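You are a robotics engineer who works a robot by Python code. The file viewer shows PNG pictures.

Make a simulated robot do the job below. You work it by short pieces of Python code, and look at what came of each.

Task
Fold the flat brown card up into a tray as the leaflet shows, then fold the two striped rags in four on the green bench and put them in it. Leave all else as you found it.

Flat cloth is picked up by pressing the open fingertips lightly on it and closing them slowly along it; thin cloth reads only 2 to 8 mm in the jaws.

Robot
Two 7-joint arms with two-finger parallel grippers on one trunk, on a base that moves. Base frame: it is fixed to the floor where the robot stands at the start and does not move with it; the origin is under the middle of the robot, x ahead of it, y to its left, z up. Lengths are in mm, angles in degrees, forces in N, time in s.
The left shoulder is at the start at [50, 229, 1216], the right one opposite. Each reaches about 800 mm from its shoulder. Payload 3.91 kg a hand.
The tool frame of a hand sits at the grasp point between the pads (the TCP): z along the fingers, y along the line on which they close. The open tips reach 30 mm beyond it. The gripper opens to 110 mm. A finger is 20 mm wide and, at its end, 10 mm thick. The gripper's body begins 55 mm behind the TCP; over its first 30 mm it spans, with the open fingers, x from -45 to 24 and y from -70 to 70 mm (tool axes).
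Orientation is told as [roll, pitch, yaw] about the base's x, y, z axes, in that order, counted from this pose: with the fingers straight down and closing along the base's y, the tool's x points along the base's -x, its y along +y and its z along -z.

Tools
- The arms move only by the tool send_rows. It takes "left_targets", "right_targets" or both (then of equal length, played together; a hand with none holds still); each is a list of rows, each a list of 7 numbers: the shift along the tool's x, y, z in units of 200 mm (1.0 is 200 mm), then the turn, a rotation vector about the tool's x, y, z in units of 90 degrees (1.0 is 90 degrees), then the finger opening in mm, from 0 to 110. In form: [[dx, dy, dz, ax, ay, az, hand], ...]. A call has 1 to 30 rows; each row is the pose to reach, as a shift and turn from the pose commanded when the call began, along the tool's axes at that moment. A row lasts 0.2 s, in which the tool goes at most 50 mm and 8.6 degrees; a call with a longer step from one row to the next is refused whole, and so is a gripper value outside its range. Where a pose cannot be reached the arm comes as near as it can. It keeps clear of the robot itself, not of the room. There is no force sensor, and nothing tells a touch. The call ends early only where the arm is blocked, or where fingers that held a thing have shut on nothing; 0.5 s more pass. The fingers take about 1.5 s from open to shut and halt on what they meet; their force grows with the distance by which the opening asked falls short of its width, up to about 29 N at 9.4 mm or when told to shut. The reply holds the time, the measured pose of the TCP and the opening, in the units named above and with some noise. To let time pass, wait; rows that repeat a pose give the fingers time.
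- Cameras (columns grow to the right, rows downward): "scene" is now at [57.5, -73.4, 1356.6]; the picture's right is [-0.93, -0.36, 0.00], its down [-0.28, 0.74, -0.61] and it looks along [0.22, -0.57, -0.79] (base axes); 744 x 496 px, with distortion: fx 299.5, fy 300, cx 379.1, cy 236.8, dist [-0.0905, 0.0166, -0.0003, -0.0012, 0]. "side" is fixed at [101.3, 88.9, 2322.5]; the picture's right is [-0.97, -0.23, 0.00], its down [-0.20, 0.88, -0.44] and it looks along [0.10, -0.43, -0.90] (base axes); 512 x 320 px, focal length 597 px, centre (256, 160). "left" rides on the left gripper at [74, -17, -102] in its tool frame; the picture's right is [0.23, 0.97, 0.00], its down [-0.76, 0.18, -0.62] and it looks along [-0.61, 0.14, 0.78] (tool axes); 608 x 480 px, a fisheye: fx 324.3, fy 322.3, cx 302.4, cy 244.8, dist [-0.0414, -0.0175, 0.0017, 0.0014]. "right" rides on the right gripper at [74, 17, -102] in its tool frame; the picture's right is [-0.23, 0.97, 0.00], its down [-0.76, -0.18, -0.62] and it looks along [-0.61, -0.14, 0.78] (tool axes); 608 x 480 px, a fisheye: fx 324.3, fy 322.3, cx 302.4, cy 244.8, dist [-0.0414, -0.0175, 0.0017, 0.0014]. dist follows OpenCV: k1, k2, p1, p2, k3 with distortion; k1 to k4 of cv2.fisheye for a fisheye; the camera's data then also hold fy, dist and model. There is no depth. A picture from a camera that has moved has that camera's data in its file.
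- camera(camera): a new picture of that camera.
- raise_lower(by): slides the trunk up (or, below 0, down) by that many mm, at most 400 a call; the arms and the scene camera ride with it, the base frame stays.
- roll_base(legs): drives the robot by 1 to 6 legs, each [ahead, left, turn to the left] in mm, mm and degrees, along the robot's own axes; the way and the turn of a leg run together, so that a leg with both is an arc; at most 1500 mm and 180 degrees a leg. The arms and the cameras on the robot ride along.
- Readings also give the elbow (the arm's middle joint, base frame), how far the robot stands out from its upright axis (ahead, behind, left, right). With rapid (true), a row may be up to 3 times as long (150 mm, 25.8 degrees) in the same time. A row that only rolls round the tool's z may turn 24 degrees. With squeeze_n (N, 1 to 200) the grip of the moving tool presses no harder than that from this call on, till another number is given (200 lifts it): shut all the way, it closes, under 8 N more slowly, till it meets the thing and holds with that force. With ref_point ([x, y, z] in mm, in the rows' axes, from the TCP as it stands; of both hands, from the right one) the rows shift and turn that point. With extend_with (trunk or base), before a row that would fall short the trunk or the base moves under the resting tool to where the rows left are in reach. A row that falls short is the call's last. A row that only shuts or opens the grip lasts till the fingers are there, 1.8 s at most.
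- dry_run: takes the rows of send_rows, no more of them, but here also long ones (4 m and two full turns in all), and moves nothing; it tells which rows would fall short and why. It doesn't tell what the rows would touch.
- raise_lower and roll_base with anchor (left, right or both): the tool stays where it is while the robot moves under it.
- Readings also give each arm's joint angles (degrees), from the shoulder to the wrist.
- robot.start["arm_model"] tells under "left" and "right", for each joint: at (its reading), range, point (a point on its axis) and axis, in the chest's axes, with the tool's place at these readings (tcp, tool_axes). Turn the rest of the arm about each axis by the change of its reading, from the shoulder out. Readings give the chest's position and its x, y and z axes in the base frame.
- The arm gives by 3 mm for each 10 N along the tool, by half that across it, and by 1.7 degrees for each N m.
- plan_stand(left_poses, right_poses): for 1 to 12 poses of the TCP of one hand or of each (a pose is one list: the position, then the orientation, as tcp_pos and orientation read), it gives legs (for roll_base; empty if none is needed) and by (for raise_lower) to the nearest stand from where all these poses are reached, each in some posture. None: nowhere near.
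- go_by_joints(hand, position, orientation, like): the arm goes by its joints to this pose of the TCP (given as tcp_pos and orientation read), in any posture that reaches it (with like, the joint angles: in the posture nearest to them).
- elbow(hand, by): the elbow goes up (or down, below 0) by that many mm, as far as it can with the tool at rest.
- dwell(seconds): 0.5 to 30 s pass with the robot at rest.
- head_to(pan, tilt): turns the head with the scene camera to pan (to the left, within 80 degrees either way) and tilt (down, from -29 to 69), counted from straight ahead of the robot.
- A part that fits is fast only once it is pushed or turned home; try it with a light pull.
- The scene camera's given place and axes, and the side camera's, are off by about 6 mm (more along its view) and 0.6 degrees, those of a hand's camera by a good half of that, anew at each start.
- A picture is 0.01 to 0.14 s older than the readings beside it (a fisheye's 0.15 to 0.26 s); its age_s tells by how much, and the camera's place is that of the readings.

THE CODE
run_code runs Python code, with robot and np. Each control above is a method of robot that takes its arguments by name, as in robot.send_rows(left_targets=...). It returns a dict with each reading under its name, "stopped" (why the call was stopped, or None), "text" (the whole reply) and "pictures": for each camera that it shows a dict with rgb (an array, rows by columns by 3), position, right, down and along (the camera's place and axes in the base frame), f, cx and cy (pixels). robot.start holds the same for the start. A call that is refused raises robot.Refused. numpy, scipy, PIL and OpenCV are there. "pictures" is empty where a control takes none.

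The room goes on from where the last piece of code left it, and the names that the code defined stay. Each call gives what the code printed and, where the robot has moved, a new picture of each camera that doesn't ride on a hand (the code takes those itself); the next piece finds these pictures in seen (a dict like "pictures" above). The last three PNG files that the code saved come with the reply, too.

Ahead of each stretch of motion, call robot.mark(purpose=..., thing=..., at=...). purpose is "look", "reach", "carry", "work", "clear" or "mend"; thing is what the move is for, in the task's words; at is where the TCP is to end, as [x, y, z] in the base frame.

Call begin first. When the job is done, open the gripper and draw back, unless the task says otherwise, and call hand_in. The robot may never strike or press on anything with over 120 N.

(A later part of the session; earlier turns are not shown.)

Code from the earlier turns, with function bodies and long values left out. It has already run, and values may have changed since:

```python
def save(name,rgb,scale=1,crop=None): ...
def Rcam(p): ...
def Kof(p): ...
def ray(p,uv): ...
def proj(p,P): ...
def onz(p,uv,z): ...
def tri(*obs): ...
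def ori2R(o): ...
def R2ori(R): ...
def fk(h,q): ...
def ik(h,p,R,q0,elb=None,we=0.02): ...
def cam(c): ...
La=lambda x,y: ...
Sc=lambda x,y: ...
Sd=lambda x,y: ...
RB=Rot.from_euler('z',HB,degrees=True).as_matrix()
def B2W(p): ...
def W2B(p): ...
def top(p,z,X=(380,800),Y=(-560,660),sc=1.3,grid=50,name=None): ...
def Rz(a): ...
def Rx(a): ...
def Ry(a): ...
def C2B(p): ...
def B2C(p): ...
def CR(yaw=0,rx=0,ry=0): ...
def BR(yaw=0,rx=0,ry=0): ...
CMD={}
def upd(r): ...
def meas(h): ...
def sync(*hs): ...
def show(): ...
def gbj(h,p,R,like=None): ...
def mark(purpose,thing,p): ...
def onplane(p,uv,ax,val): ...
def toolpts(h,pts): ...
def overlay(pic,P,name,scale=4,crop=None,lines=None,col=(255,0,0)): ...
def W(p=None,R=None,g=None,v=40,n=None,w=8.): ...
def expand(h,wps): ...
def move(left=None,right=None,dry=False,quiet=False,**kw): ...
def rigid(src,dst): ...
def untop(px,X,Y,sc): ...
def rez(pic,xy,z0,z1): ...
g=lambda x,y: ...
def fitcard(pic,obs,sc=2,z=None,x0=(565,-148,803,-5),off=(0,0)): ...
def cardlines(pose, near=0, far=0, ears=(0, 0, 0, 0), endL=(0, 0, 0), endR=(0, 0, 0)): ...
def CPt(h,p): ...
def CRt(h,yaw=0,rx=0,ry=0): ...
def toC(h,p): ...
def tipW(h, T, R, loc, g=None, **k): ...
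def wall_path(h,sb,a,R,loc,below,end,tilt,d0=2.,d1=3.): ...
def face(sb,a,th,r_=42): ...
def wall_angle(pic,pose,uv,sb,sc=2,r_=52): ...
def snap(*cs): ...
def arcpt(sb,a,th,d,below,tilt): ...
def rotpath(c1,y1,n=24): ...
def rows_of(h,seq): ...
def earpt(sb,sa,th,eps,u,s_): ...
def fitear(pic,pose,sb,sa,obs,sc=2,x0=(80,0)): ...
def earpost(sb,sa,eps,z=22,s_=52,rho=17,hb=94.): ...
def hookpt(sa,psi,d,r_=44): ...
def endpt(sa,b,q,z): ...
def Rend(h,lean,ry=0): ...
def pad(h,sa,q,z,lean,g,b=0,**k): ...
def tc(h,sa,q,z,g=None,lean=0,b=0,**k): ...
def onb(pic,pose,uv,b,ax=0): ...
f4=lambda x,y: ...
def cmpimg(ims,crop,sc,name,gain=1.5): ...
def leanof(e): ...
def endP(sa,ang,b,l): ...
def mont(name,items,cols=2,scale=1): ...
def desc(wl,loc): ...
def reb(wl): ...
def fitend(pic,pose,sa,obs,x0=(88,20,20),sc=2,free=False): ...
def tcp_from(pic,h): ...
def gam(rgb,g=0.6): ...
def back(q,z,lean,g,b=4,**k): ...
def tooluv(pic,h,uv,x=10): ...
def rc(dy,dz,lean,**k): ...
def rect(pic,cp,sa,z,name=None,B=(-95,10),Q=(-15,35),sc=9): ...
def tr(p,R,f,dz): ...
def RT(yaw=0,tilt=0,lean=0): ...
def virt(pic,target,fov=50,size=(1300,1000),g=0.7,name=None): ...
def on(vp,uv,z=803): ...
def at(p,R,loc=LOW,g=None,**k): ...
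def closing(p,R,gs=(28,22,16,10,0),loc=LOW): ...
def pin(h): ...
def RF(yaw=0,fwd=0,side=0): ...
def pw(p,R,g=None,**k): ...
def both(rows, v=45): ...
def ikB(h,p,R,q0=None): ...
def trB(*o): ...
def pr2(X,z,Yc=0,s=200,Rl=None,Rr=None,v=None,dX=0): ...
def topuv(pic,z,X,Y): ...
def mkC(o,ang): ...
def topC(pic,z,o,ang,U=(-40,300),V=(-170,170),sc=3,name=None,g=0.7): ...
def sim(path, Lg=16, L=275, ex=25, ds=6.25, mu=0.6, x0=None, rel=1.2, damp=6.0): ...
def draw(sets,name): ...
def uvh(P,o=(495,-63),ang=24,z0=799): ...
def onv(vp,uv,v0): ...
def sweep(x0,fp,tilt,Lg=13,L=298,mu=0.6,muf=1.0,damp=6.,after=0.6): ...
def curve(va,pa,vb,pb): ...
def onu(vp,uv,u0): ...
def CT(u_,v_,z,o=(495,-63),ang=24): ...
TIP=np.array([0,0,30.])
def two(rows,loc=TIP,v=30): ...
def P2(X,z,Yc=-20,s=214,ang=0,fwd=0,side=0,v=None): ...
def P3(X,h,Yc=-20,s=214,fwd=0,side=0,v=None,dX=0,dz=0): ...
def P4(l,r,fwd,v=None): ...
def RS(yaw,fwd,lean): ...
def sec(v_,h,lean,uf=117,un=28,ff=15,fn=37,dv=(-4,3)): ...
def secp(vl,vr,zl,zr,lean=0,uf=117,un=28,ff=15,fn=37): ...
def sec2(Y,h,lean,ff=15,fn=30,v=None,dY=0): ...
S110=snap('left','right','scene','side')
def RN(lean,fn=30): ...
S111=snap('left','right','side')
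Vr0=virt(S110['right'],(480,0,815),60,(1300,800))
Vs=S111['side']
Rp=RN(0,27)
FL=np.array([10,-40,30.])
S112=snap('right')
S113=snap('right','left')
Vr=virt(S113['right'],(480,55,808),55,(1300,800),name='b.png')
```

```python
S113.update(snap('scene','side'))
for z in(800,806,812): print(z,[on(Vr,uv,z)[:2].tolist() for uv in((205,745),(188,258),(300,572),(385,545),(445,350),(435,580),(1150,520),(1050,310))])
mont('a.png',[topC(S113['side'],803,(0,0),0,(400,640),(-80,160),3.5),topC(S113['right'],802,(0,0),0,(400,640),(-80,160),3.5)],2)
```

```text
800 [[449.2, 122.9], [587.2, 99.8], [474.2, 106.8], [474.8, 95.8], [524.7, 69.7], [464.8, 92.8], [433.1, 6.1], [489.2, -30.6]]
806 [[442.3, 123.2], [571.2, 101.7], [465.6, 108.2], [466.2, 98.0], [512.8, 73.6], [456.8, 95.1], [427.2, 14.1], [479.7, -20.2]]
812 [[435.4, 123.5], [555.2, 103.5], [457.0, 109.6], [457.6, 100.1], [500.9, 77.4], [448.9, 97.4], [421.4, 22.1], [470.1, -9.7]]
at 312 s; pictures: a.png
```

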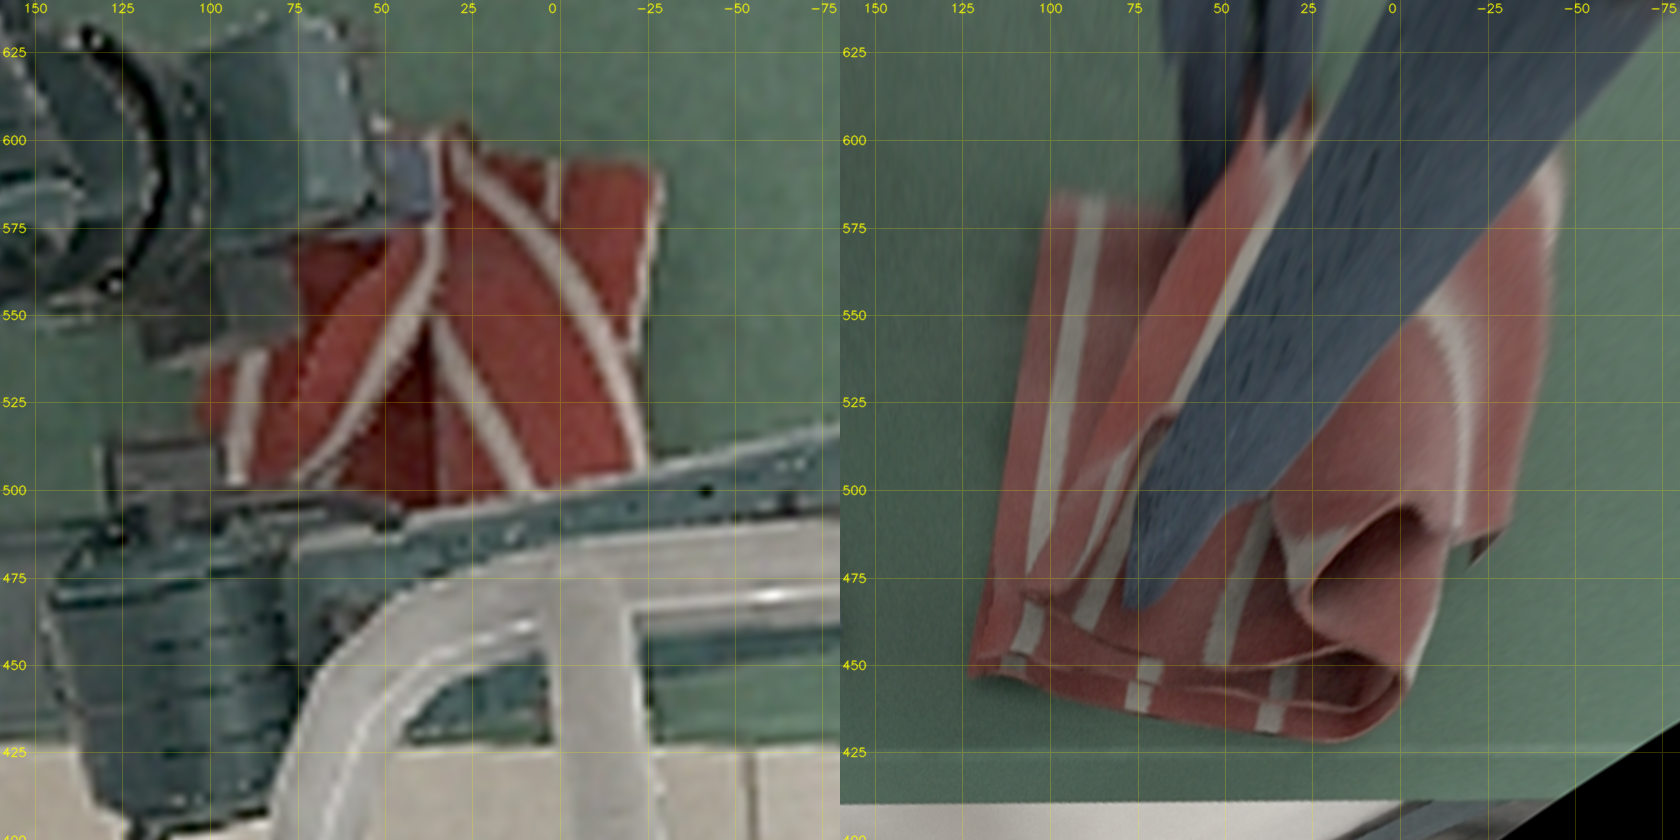

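```python
def trick(P,yaw,fn,steps,sgn=-1,x=10):
    # pin finger (tool y sign sgn) stays at P; steps: (g,lean,dz)
    out=[]
    for g,lean,dz in steps:
        R=Rz(yaw)@RS(0 if x>0 else 180,fn,lean); out.append(at(np.array(P)+[0,0,dz],R,[x,sgn*(g/2+3),30],g,n=1))
    return out
Pn=[478,62,800.3]
pre=[at([464,80,822],Rp,FL,70,n=2)]+[dict(w,n=n) for w,n in zip(trick(Pn,-10,27,[(12,9,24),(12,9,24),(12,9,8),(12,9,0)]),(5,1,1,2))]
sw=trick(Pn,-10,27,[(g,l,0) for g,l in((18,9),(24,8),(30,7),(36,6),(42,5),(48,3),(52,1.5))])
mark('work','red striped rag, smoothing the edge',sw[-1]['p'])
move(right=pre+[W(n=1)]+sw+[W(n=1)])
S114=snap('right','left')
Vr=virt(S114['right'],(490,65,808),60,(1300,800),name='b.png')
```

```text
l B [567.2  68.9 845. ] err [-0.1 -0.3  0.2] rot [-0.1  0.3  0. ] ori [  39.    11.5 -166.1] g 2.3 elb [ 364.  399. 1132.] q [  76.   36. -110.   92.   79.  -22. -112.]
r B [478.2  88.8 833.3] err [-0.1 -1.8  1. ] rot [-0.1 -0.1  0. ] ori [  1.6 -27.1 -10.7] g 52.8 elb [ 394. -193. 1070.] q [  66.   -2. -102.   86.   39.  -85.  108.]
t 316.3 stopped None chest [  63.4    0.6 1201.2]
at 316 s; pictures: scene, side, b.png
```

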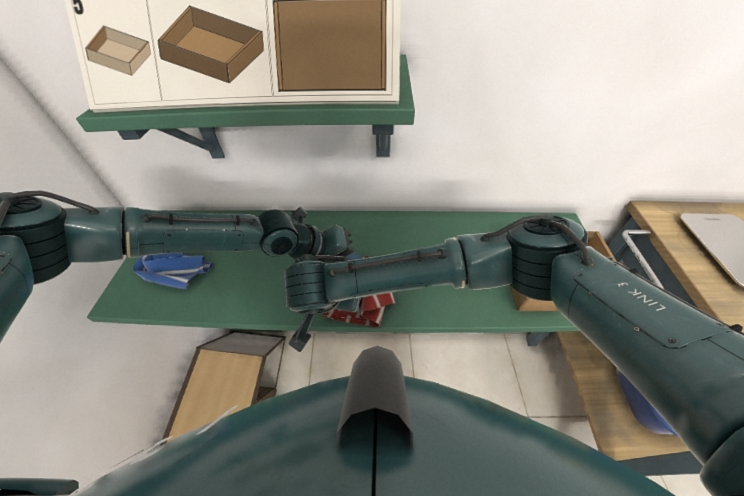

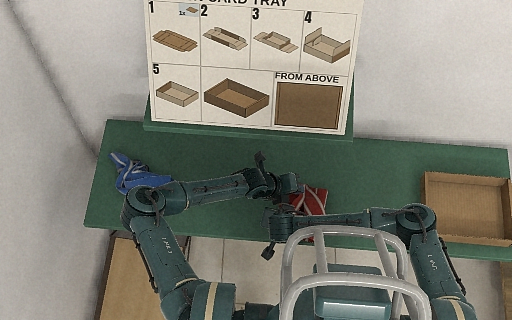

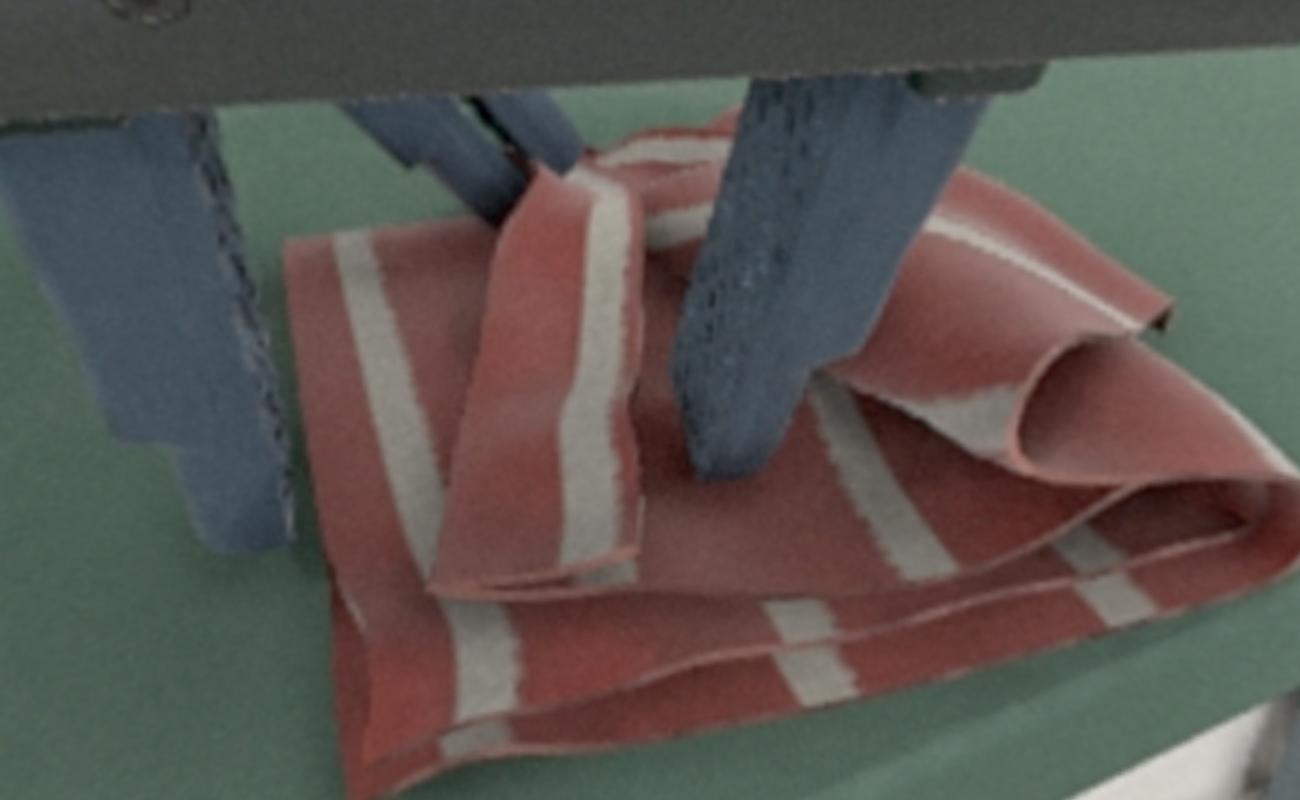

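```python
def RFar(lean,ff=15,yaw=0): return Rz(yaw)@RS(180,ff,lean)
mark('clear','red striped rag, far corner',np.array([570,70,870.]))
move(left=[at([577,57,821],RFar(-36,yaw=4),TIP,16,n=1),at([577,62,824],RFar(-28,yaw=2),TIP,28,n=2),at([574,62,842],RFar(-12,yaw=-3),TIP,28,n=3),at([570,52,850],RFar(-3,yaw=-7),TIP,20,n=2),W(n=2)])
S115=snap('right','left','side')
Vr=virt(S115['right'],(510,60,808),50,(1300,800),name='b.png')
Vl=virt(S115['left'],(560,45,812),60,(1100,900),name='c.png')
```

```text
l B [562.2  53.7 878.7] err [-0.3 -0.8 -0.2] rot [ 0.1 -0.   0. ] ori [  3.   15.  173.8] g 20.3 elb [ 410.  319. 1193.] q [  90.   20. -116.   91.   74.  -56. -108.]
r B [478.1  89.3 833.2] err [-0.1 -1.2  0.9] rot [-0.1 -0.1  0. ] ori [  1.6 -27.1 -10.7] g 52.5 elb [ 393. -193. 1070.] q [  66.   -3. -102.   86.   39.  -85.  108.]
t 318.6 stopped None chest [  63.5    0.4 1201.2]
at 319 s; pictures: scene, side, b.png, c.png
```

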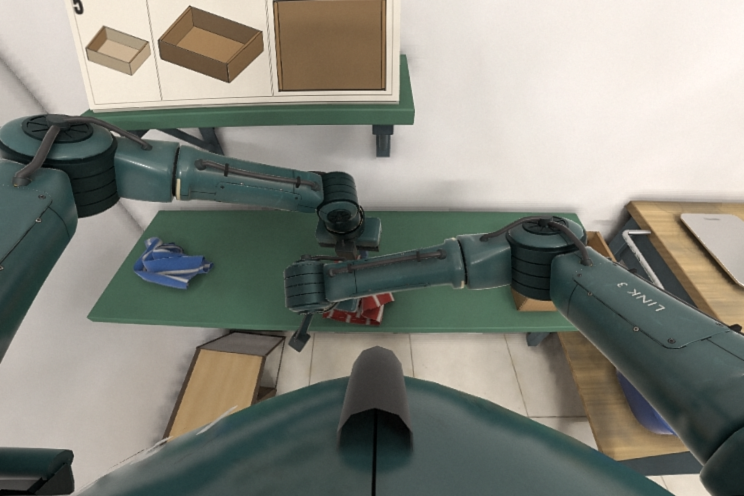

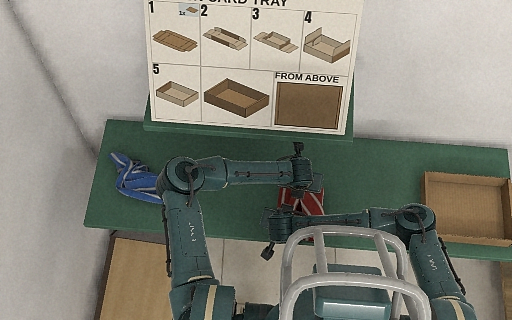

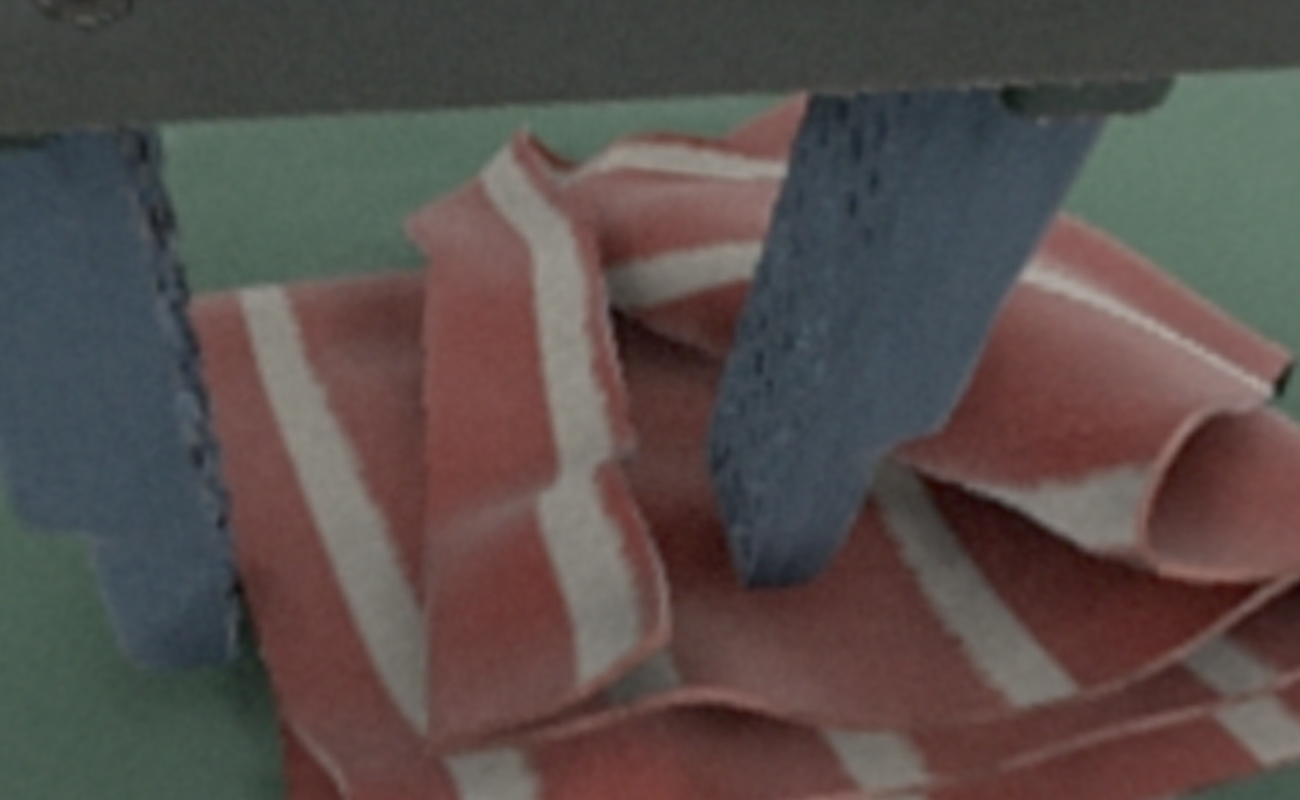

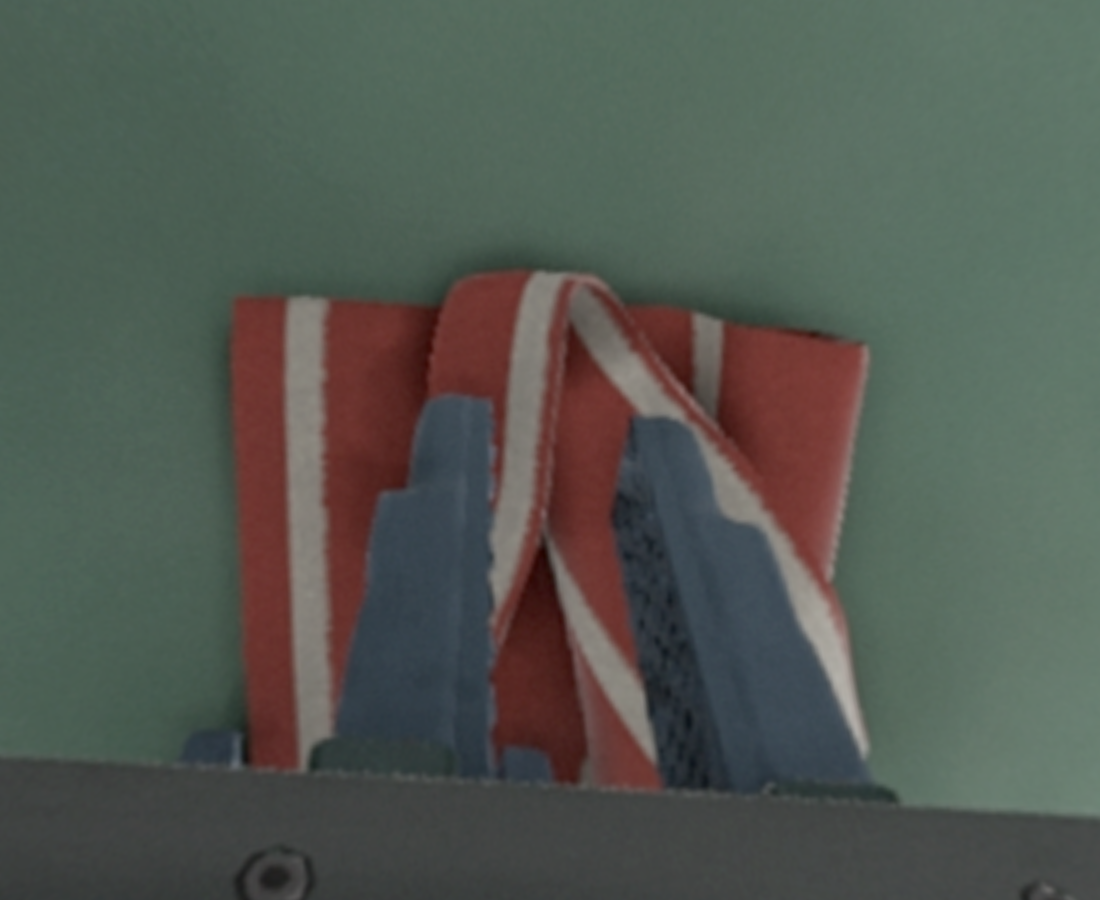

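```python
Vl2=dict(Vl); Vl2['position']=np.array(Vl['position'])-[0,0,8]
def curve2(va,pa,vb,pb):
    pb=np.array(pb,float); s=np.r_[0,np.cumsum(np.linalg.norm(np.diff(pb,axis=0),axis=1))]; ss=np.linspace(0,s[-1],120)
    pb=np.c_[np.interp(ss,s,pb[:,0]),np.interp(ss,s,pb[:,1])]; out=[]
    for a in pa:
        c=[trB((va,a),(vb,b)) for b in pb]; i=int(np.argmin([k[1][0] for k in c])); out.append(c[i][0].tolist())
    return out
print('edge',curve2(Vl2,[(568,320),(557,420),(545,520),(520,590),(500,640)],Vr,[(565,185),(592,215),(605,280),(620,370),(632,445),(605,470),(665,600)]))
print('far-left',trB((Vl2,(235,298)),(Vr,(188,298))),'tip',trB((Vl2,(585,277)),(Vr,(525,132))),'apex',trB((Vl2,(452,288)),(Vr,(405,222))),'V',trB((Vl2,(547,535)),(Vr,(612,305))))
topC(S115['left'],812,(0,0),0,(480,640),(-50,130),5,name='a.png');
```

```text
edge [[577.7, 31.1, 737.8], [564.0, 42.2, 794.8], [550.3, 49.1, 817.3], [538.3, 54.3, 822.1], [530.0, 58.3, 825.9]]
far-left (array([590.7, 105.1, 798. ]), [0.2, 0.2]) tip (array([595.9,  42.2, 816.6]), [1.9, 1.9]) apex (array([593.1,  65.7, 804.3]), [2.0, 2.0]) V (array([543.4,  48.1, 805.9]), [2.4, 2.4])
at 319 s; pictures: a.png
```

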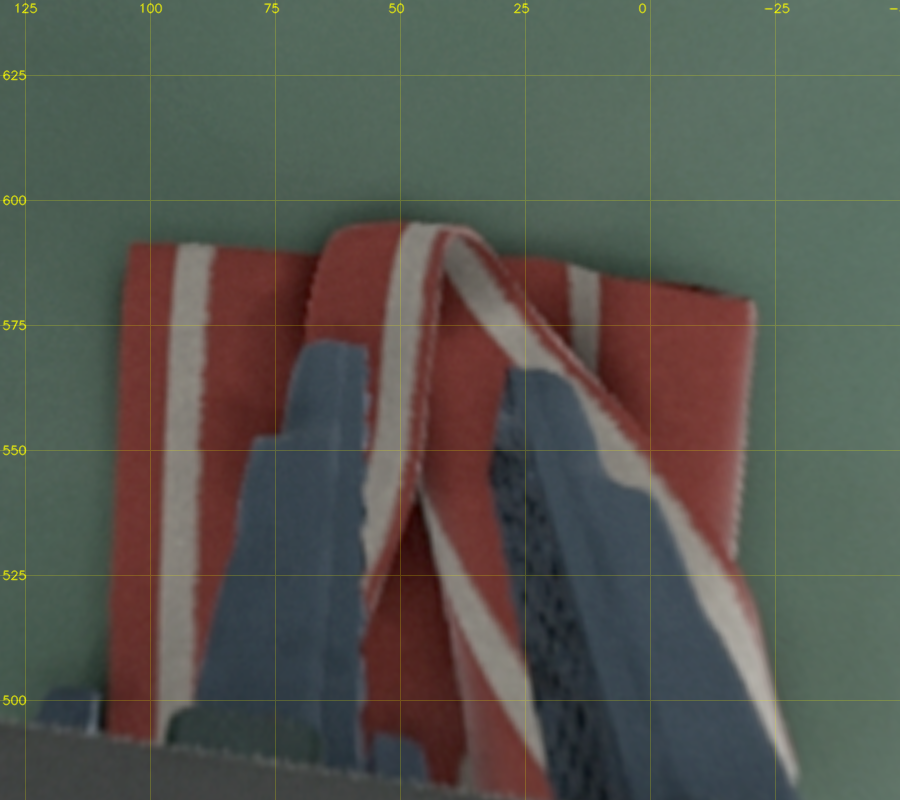

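```python
Rq=RFar(8,4,-7); pr_,Rr_=CMD['right']
mark('work','red striped rag, smoothing the edge',np.array([575,100,820.])-Rq@TIP)
move(left=[at([572,30,836],Rq,TIP,4,n=2),at([572,29,822],Rq,TIP,0,n=2),at([572,30,815],Rq,TIP,0,n=1),at([574,60,815],Rq,TIP,0,n=4),at([576,88,815],Rq,TIP,0,n=3),at([577,100,822],Rq,TIP,0,n=1),W(n=2)],
     right=[W(pr_+[0,0,-1.8],Rr_,n=2)])
S116=snap('right','left','side')
Vr=virt(S116['right'],(510,60,808),55,(1300,800),name='b.png')
topC(S116['left'],812,(0,0),0,(480,640),(-50,150),5,name='a.png');
```

```text
l B [573.9  95.9 852. ] err [-0.5 -0.2  0.4] rot [-0.2  0.1  0. ] ori [ -7.8   3.9 172.5] g 0.0 elb [ 415.  295. 1183.] q [  88.   15. -119.   78.   86.  -66. -122.]
r B [478.7  91.2 833.2] err [0.4 0.6 2.7] rot [-0.2  0.   0. ] ori [  1.4 -27.  -10.6] g 52.0 elb [ 394. -191. 1069.] q [  65.   -3. -102.   85.   39.  -85.  108.]
t 322.1 stopped None chest [  63.5    1.  1201.3]
at 322 s; pictures: scene, side, b.png, a.png
```

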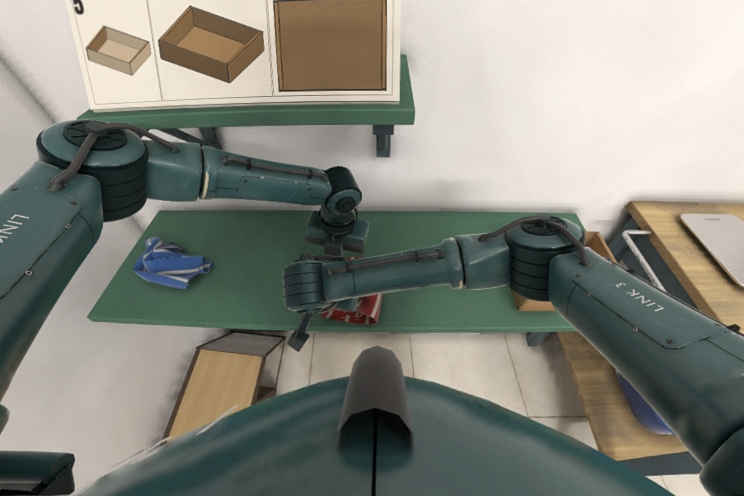

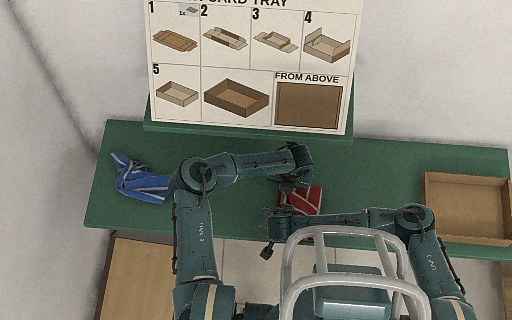

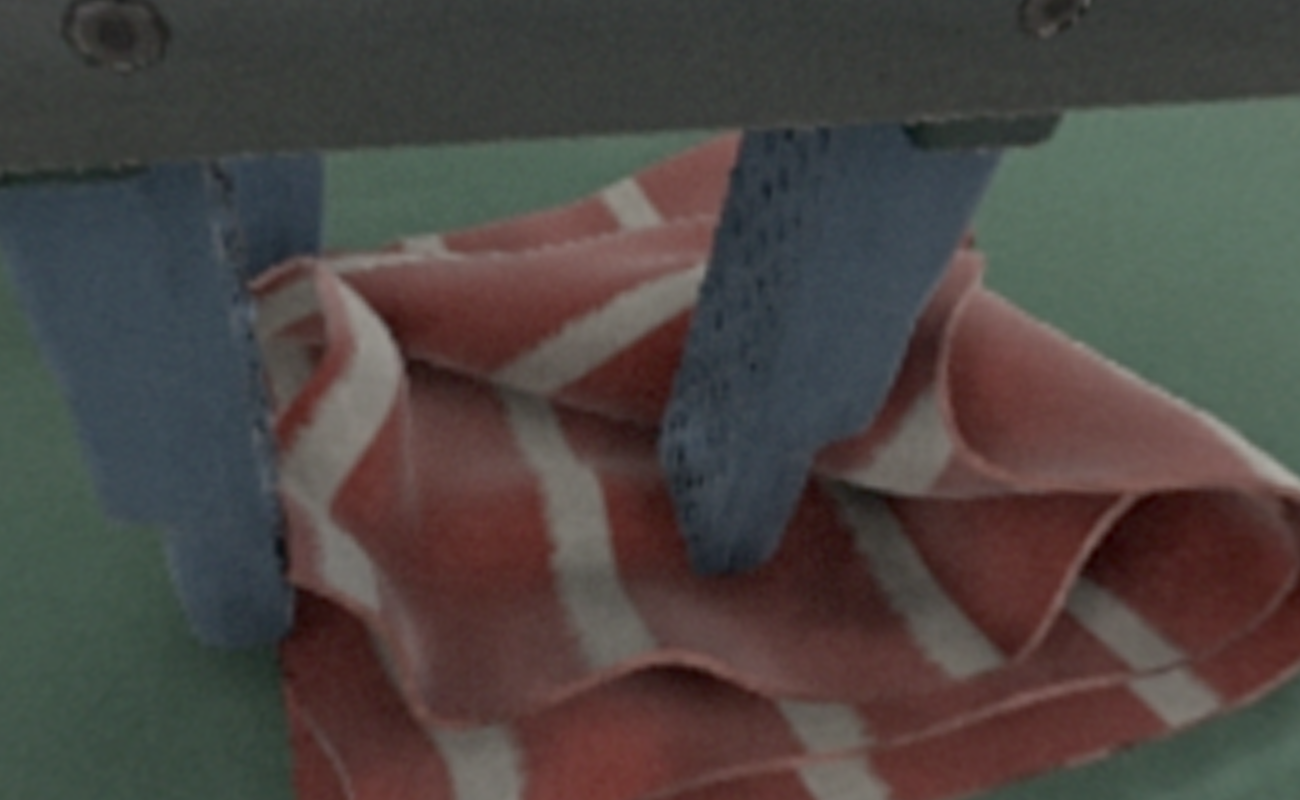

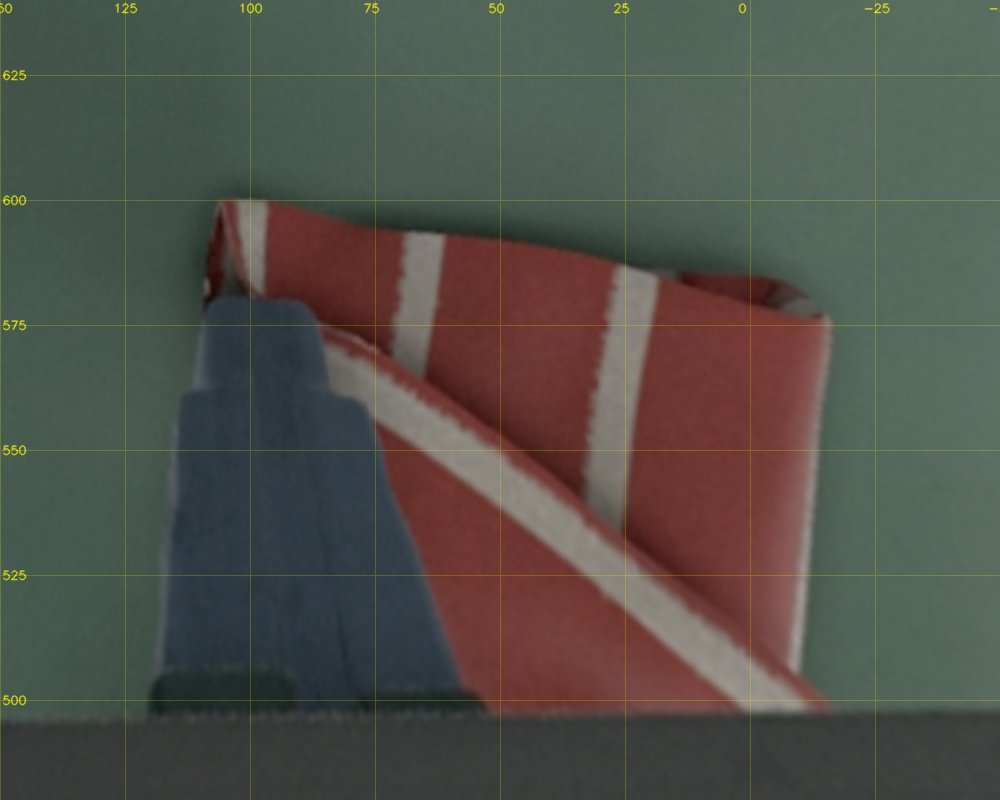

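```python
pr_,Rr_=CMD['right']
Rh=Rz(-12)@RS(0,15,25)
mark('reach','red striped rag, outer corner',np.array([480,-45,850.])-Rh@TIP)
move(left=[at([578,106,845],Rq,TIP,6,n=1),at([575,170,885],RFar(-10,15,10),TIP,30,n=4),at([560,230,890],RFar(-12,20,30),TIP,34,n=4),W(n=1)],
     right=[W(pr_+[0,4,14],Rr_,54,n=1),W(pr_+[0,0,48],Rr_,54,n=2),at([480,-40,850],Rh,TIP,30,n=5),W(n=1)])
S117=snap('right','left','side','scene')
Vr=virt(S117['right'],(500,30,808),75,(1300,900),name='b.png')
mont('a.png',[topC(S117[c],803,(0,0),0,(400,640),(-80,160),3.5) for c in('scene','side')],2)
```

```text
l B [548.1 229.3 917.3] err [-0.1 -0.7 -0.3] rot [ 0.   0.1 -0.1] ori [  12.7   19.5 -145.8] g 34.1 elb [ 322.  459. 1213.] q [  96.   50. -118.  111.   60.  -57.  -76.]
r B [469.7 -50.8 876.2] err [-0.2 -0.4 -0.1] rot [-0.1 -0.1  0.1] ori [ 25.7 -13.7 -18.3] g 30.2 elb [ 342. -407. 1089.] q [ 64.  39. -93. 118.  44. -60. 102.]
t 324.5 stopped None chest [  63.7    0.6 1201.8]
at 325 s; pictures: scene, side, b.png, a.png
```

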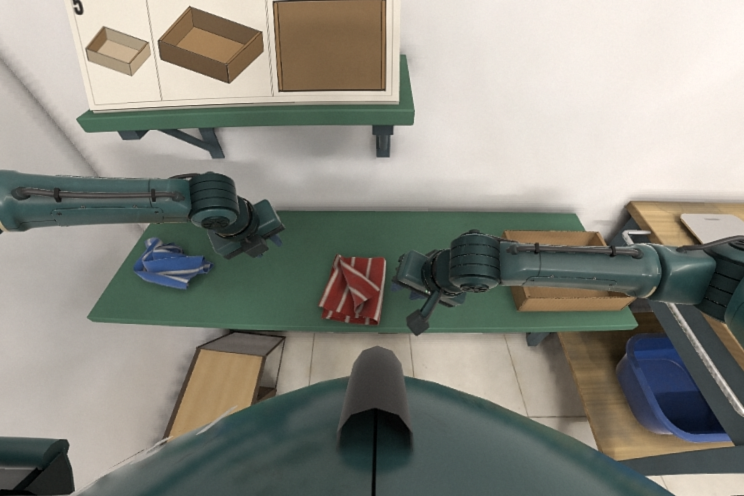

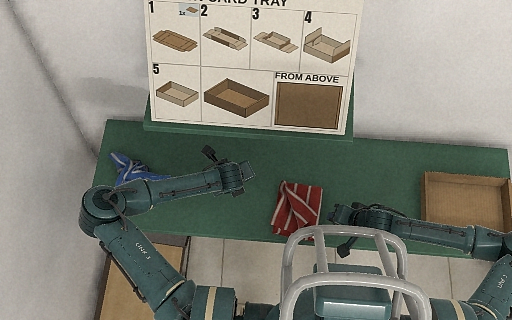

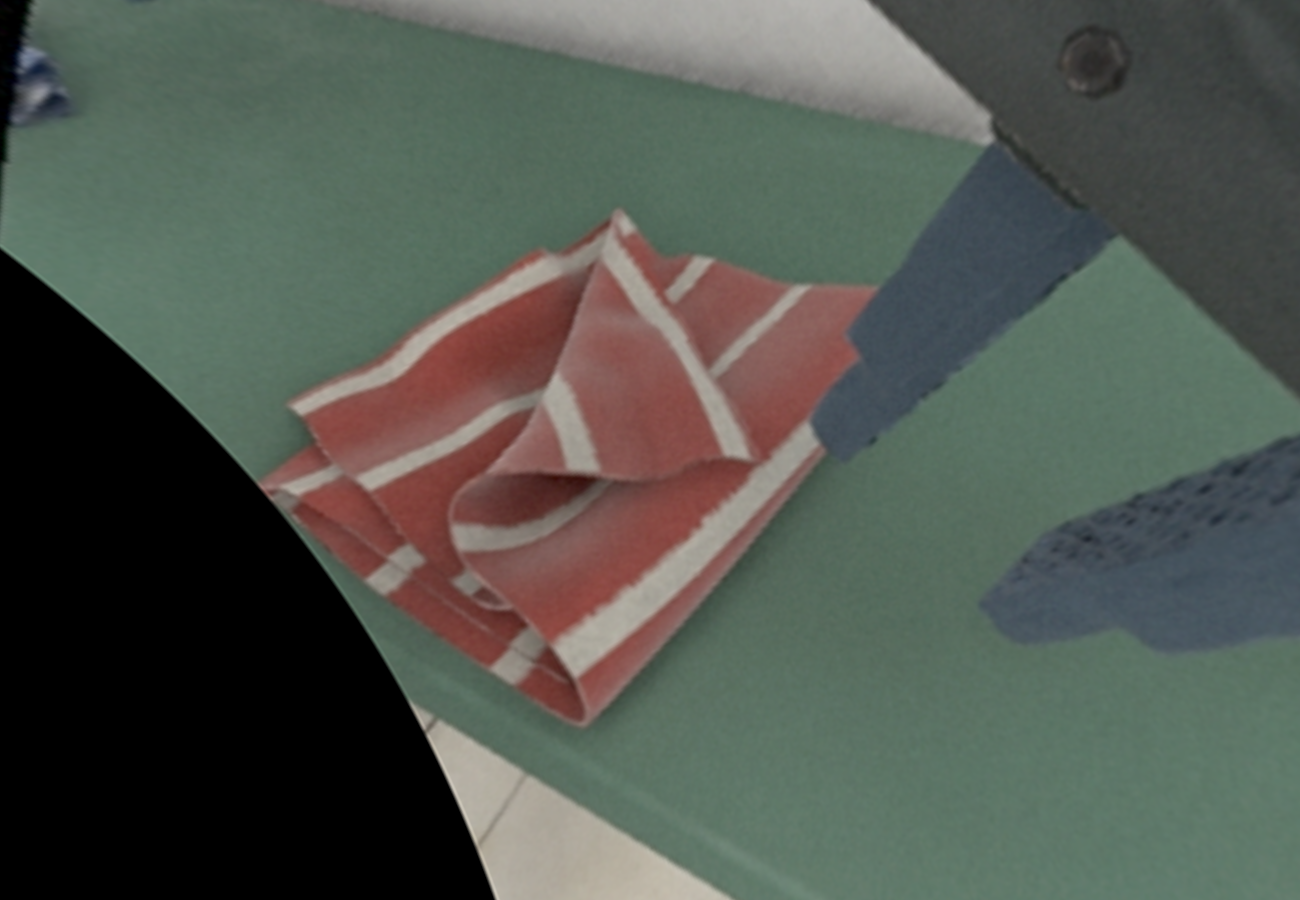

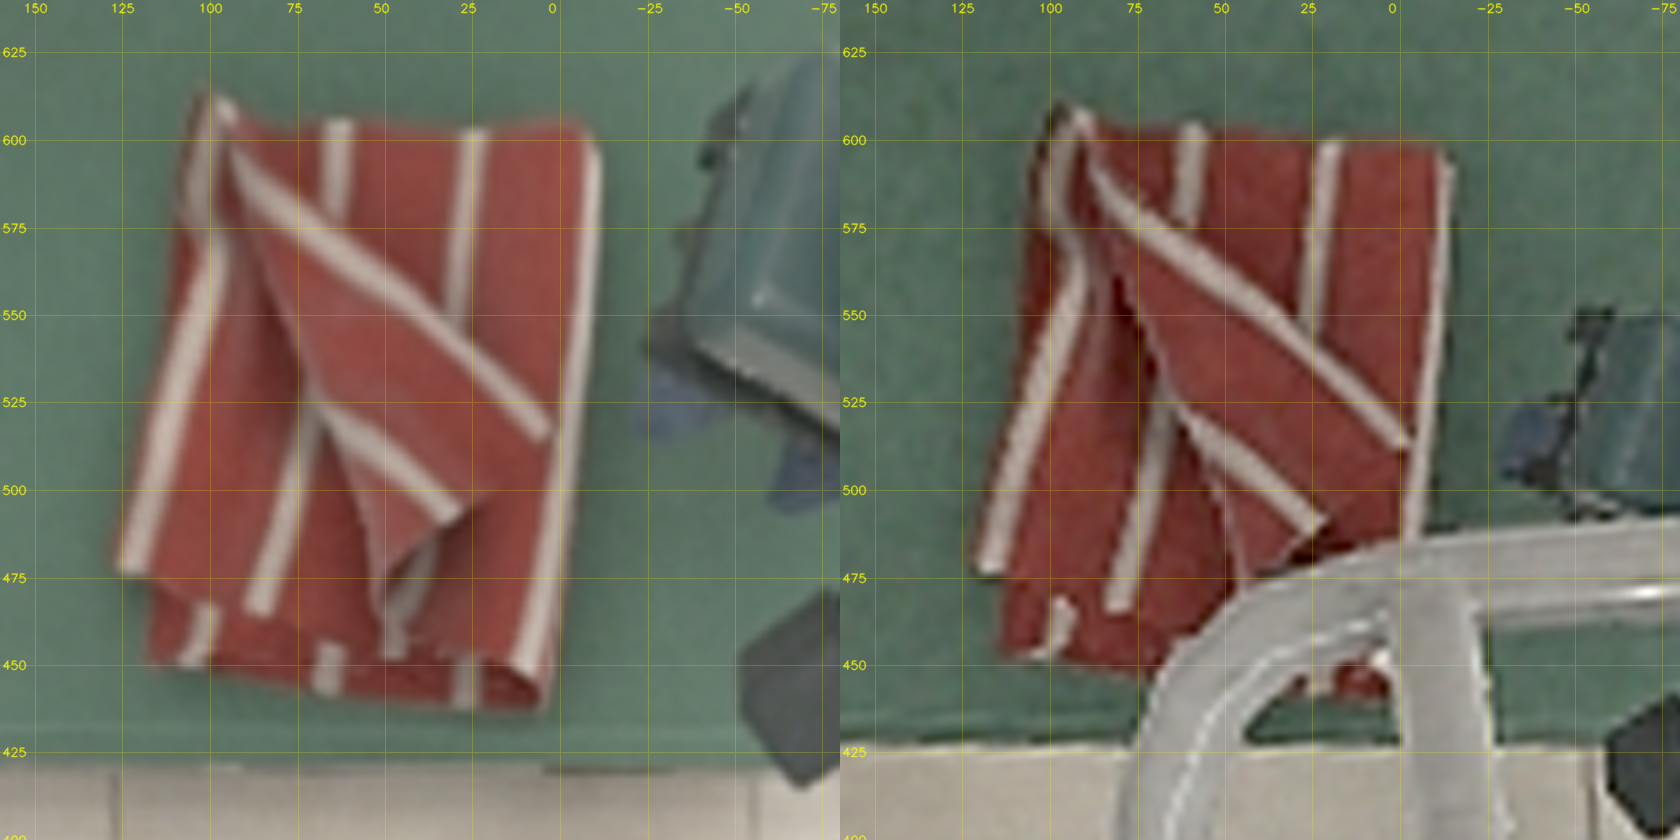

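```python
Sc=S117['scene']; Scs=dict(Sc); Scs['position']=np.array(Sc['position'])+RB@np.array([-3,2,-7.])
for nm,a,b in(('s6 end',(583,473),(493,30)),('tip',(762,462),(513,2)),('s5 near',(462,540),(453,48)),('s4 near',(568,662),(447,10)),('s7 inner',(297,408),(477,123)),('base corner',(262,488),(450,118)),('s6 inner',(366,482),(465,86)),('far tip',(618,212),(613,101)),('s6 loop',(555,385),(523,68))):
    print(nm,trB((Vr,a),(Scs,topuv(Sc,803,*b))))
```

```text
s6 end (array([473.8,  30.8, 823. ]), [0.5, 0.5])
tip (array([499.4,   2.5, 816.8]), [2.5, 2.5])
s5 near (array([447.4,  48.6, 810.4]), [4.2, 4.2])
s4 near (array([438.1,  11.9, 810.1]), [1.0, 1.0])
s7 inner (array([470.2, 123.6, 802.4]), [0.3, 0.3])
base corner (array([450.7, 121.6, 788.9]), [0.1, 0.1])
s6 inner (array([458.6,  87. , 802.8]), [0.2, 0.2])
far tip (array([599.8, 101.7, 807.1]), [1.3, 1.3])
s6 loop (array([515.4,  69.7, 801.7]), [0.9, 0.9])
at 325 s; pictures: none, as the robot has not moved
```

```python
Rq=Rz(15)@RS(0,3,14)
mark('work','red striped rag, outer corner',np.array([458,118,822.])-Rq@TIP)
path=[([500,-26,828],3),([501,-20,816.5],1),([494,12,816.5],3),([481,50,816],3),([469,88,815],3),([459,118,816],2),([455,130,836],1)]
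move(right=[at(p,Rq,TIP,0,n=n) for p,n in path]+[W(n=2)])
S118=snap('right','side','scene')
Vr=virt(S118['right'],(510,65,808),75,(1300,900),name='b.png')
mont('a.png',[topC(S118[c],803,(0,0),0,(400,640),(-80,180),3.5) for c in('scene','side')],2)
```

```text
l B [548.2 229.3 917.2] err [ 0.  -0.7 -0.4] rot [ 0.   0.1 -0.2] ori [  12.7   19.5 -145.9] g 34.1 elb [ 322.  459. 1213.] q [  96.   50. -118.  111.   60.  -57.  -76.]
r B [455.9 121.9 864.4] err [ 0.5 -0.7 -0.7] rot [-0.3 -0.2 -0.2] ori [13.7 -3.  14.1] g 0.0 elb [ 409. -216. 1103.] q [ 72.   2. -97.  83.  75. -67.  69.]
t 328.6 stopped None chest [  63.9    0.7 1201.2]
at 329 s; pictures: scene, side, b.png, a.png
```

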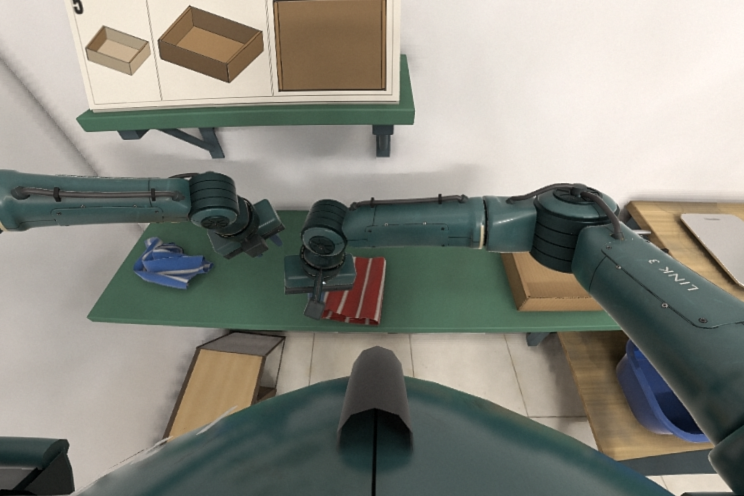

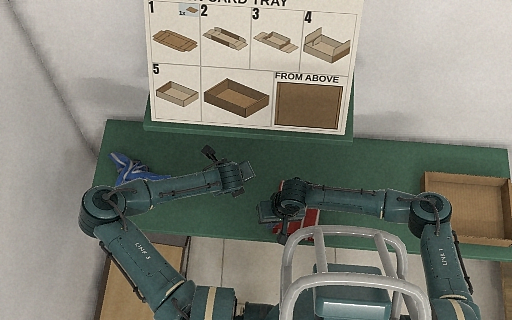

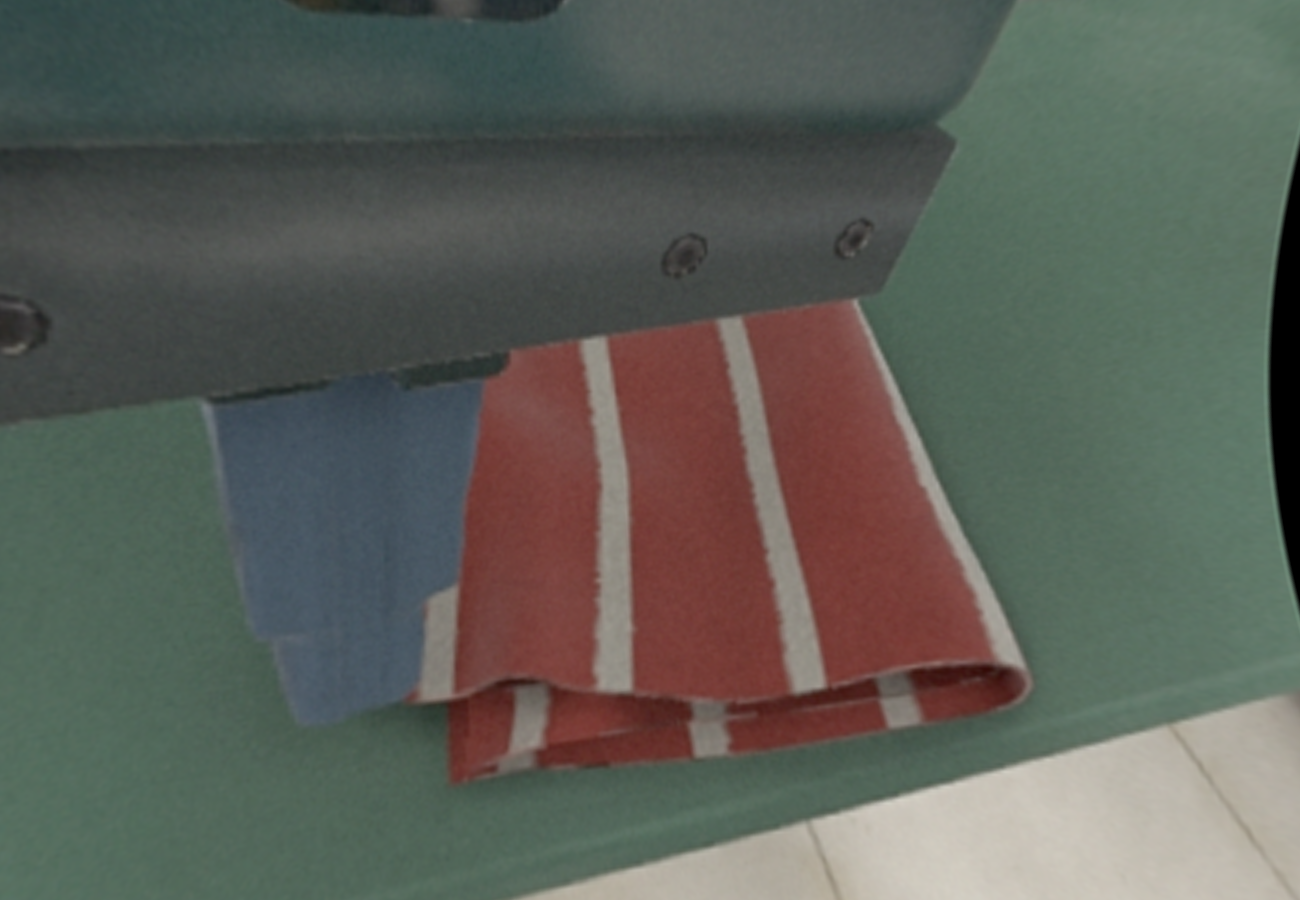

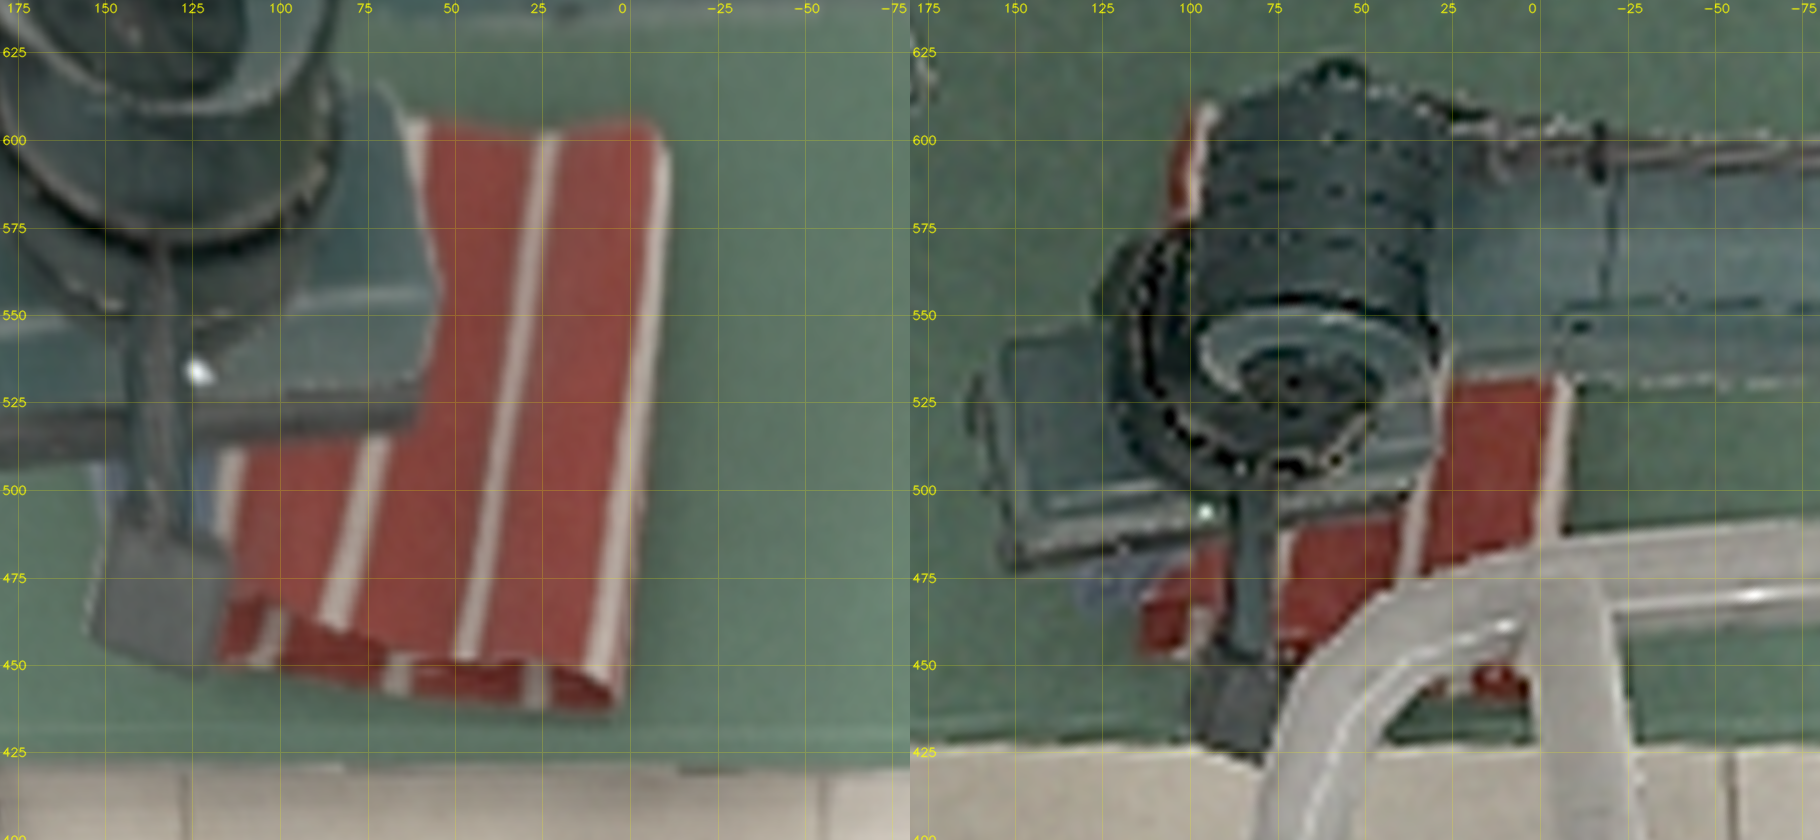

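```python
Rg=Rz(-5)@RS(0,0,5.5); pg=np.array([519,16,799.6])
mark('reach','red striped rag, folded',pg-Rg@TIP)
move(right=[at([480,90,850],Rz(8)@RS(0,2,10),TIP,30,n=2),at(pg+[0,0,42],Rg,TIP,44,n=3),W(n=1)],quiet=True)
S119=snap('right'); show()
topC(S119['right'],803,(0,0),0,(420,620),(-50,150),5,name='a.png');
```

```text
l B [548.2 229.6 917.2] err [ 0.1 -0.4 -0.4] rot [ 0.   0.1 -0.2] ori [  12.7   19.5 -145.9] g 34.1 elb [ 322.  459. 1213.] q [  96.   50. -118.  111.   60.  -57.  -76.]
r B [519.   12.3 870.6] err [ 0.2 -0.8 -0.9] rot [ 0.1  0.3 -0.1] ori [ 5.6  0.3 -5.1] g 44.2 elb [ 410. -280. 1122.] q [ 75.  14. -96.  84.  78. -73.  77.]
t 330.2 stopped None chest [  63.8    0.9 1201.8]
at 330 s; pictures: scene, side, a.png
```

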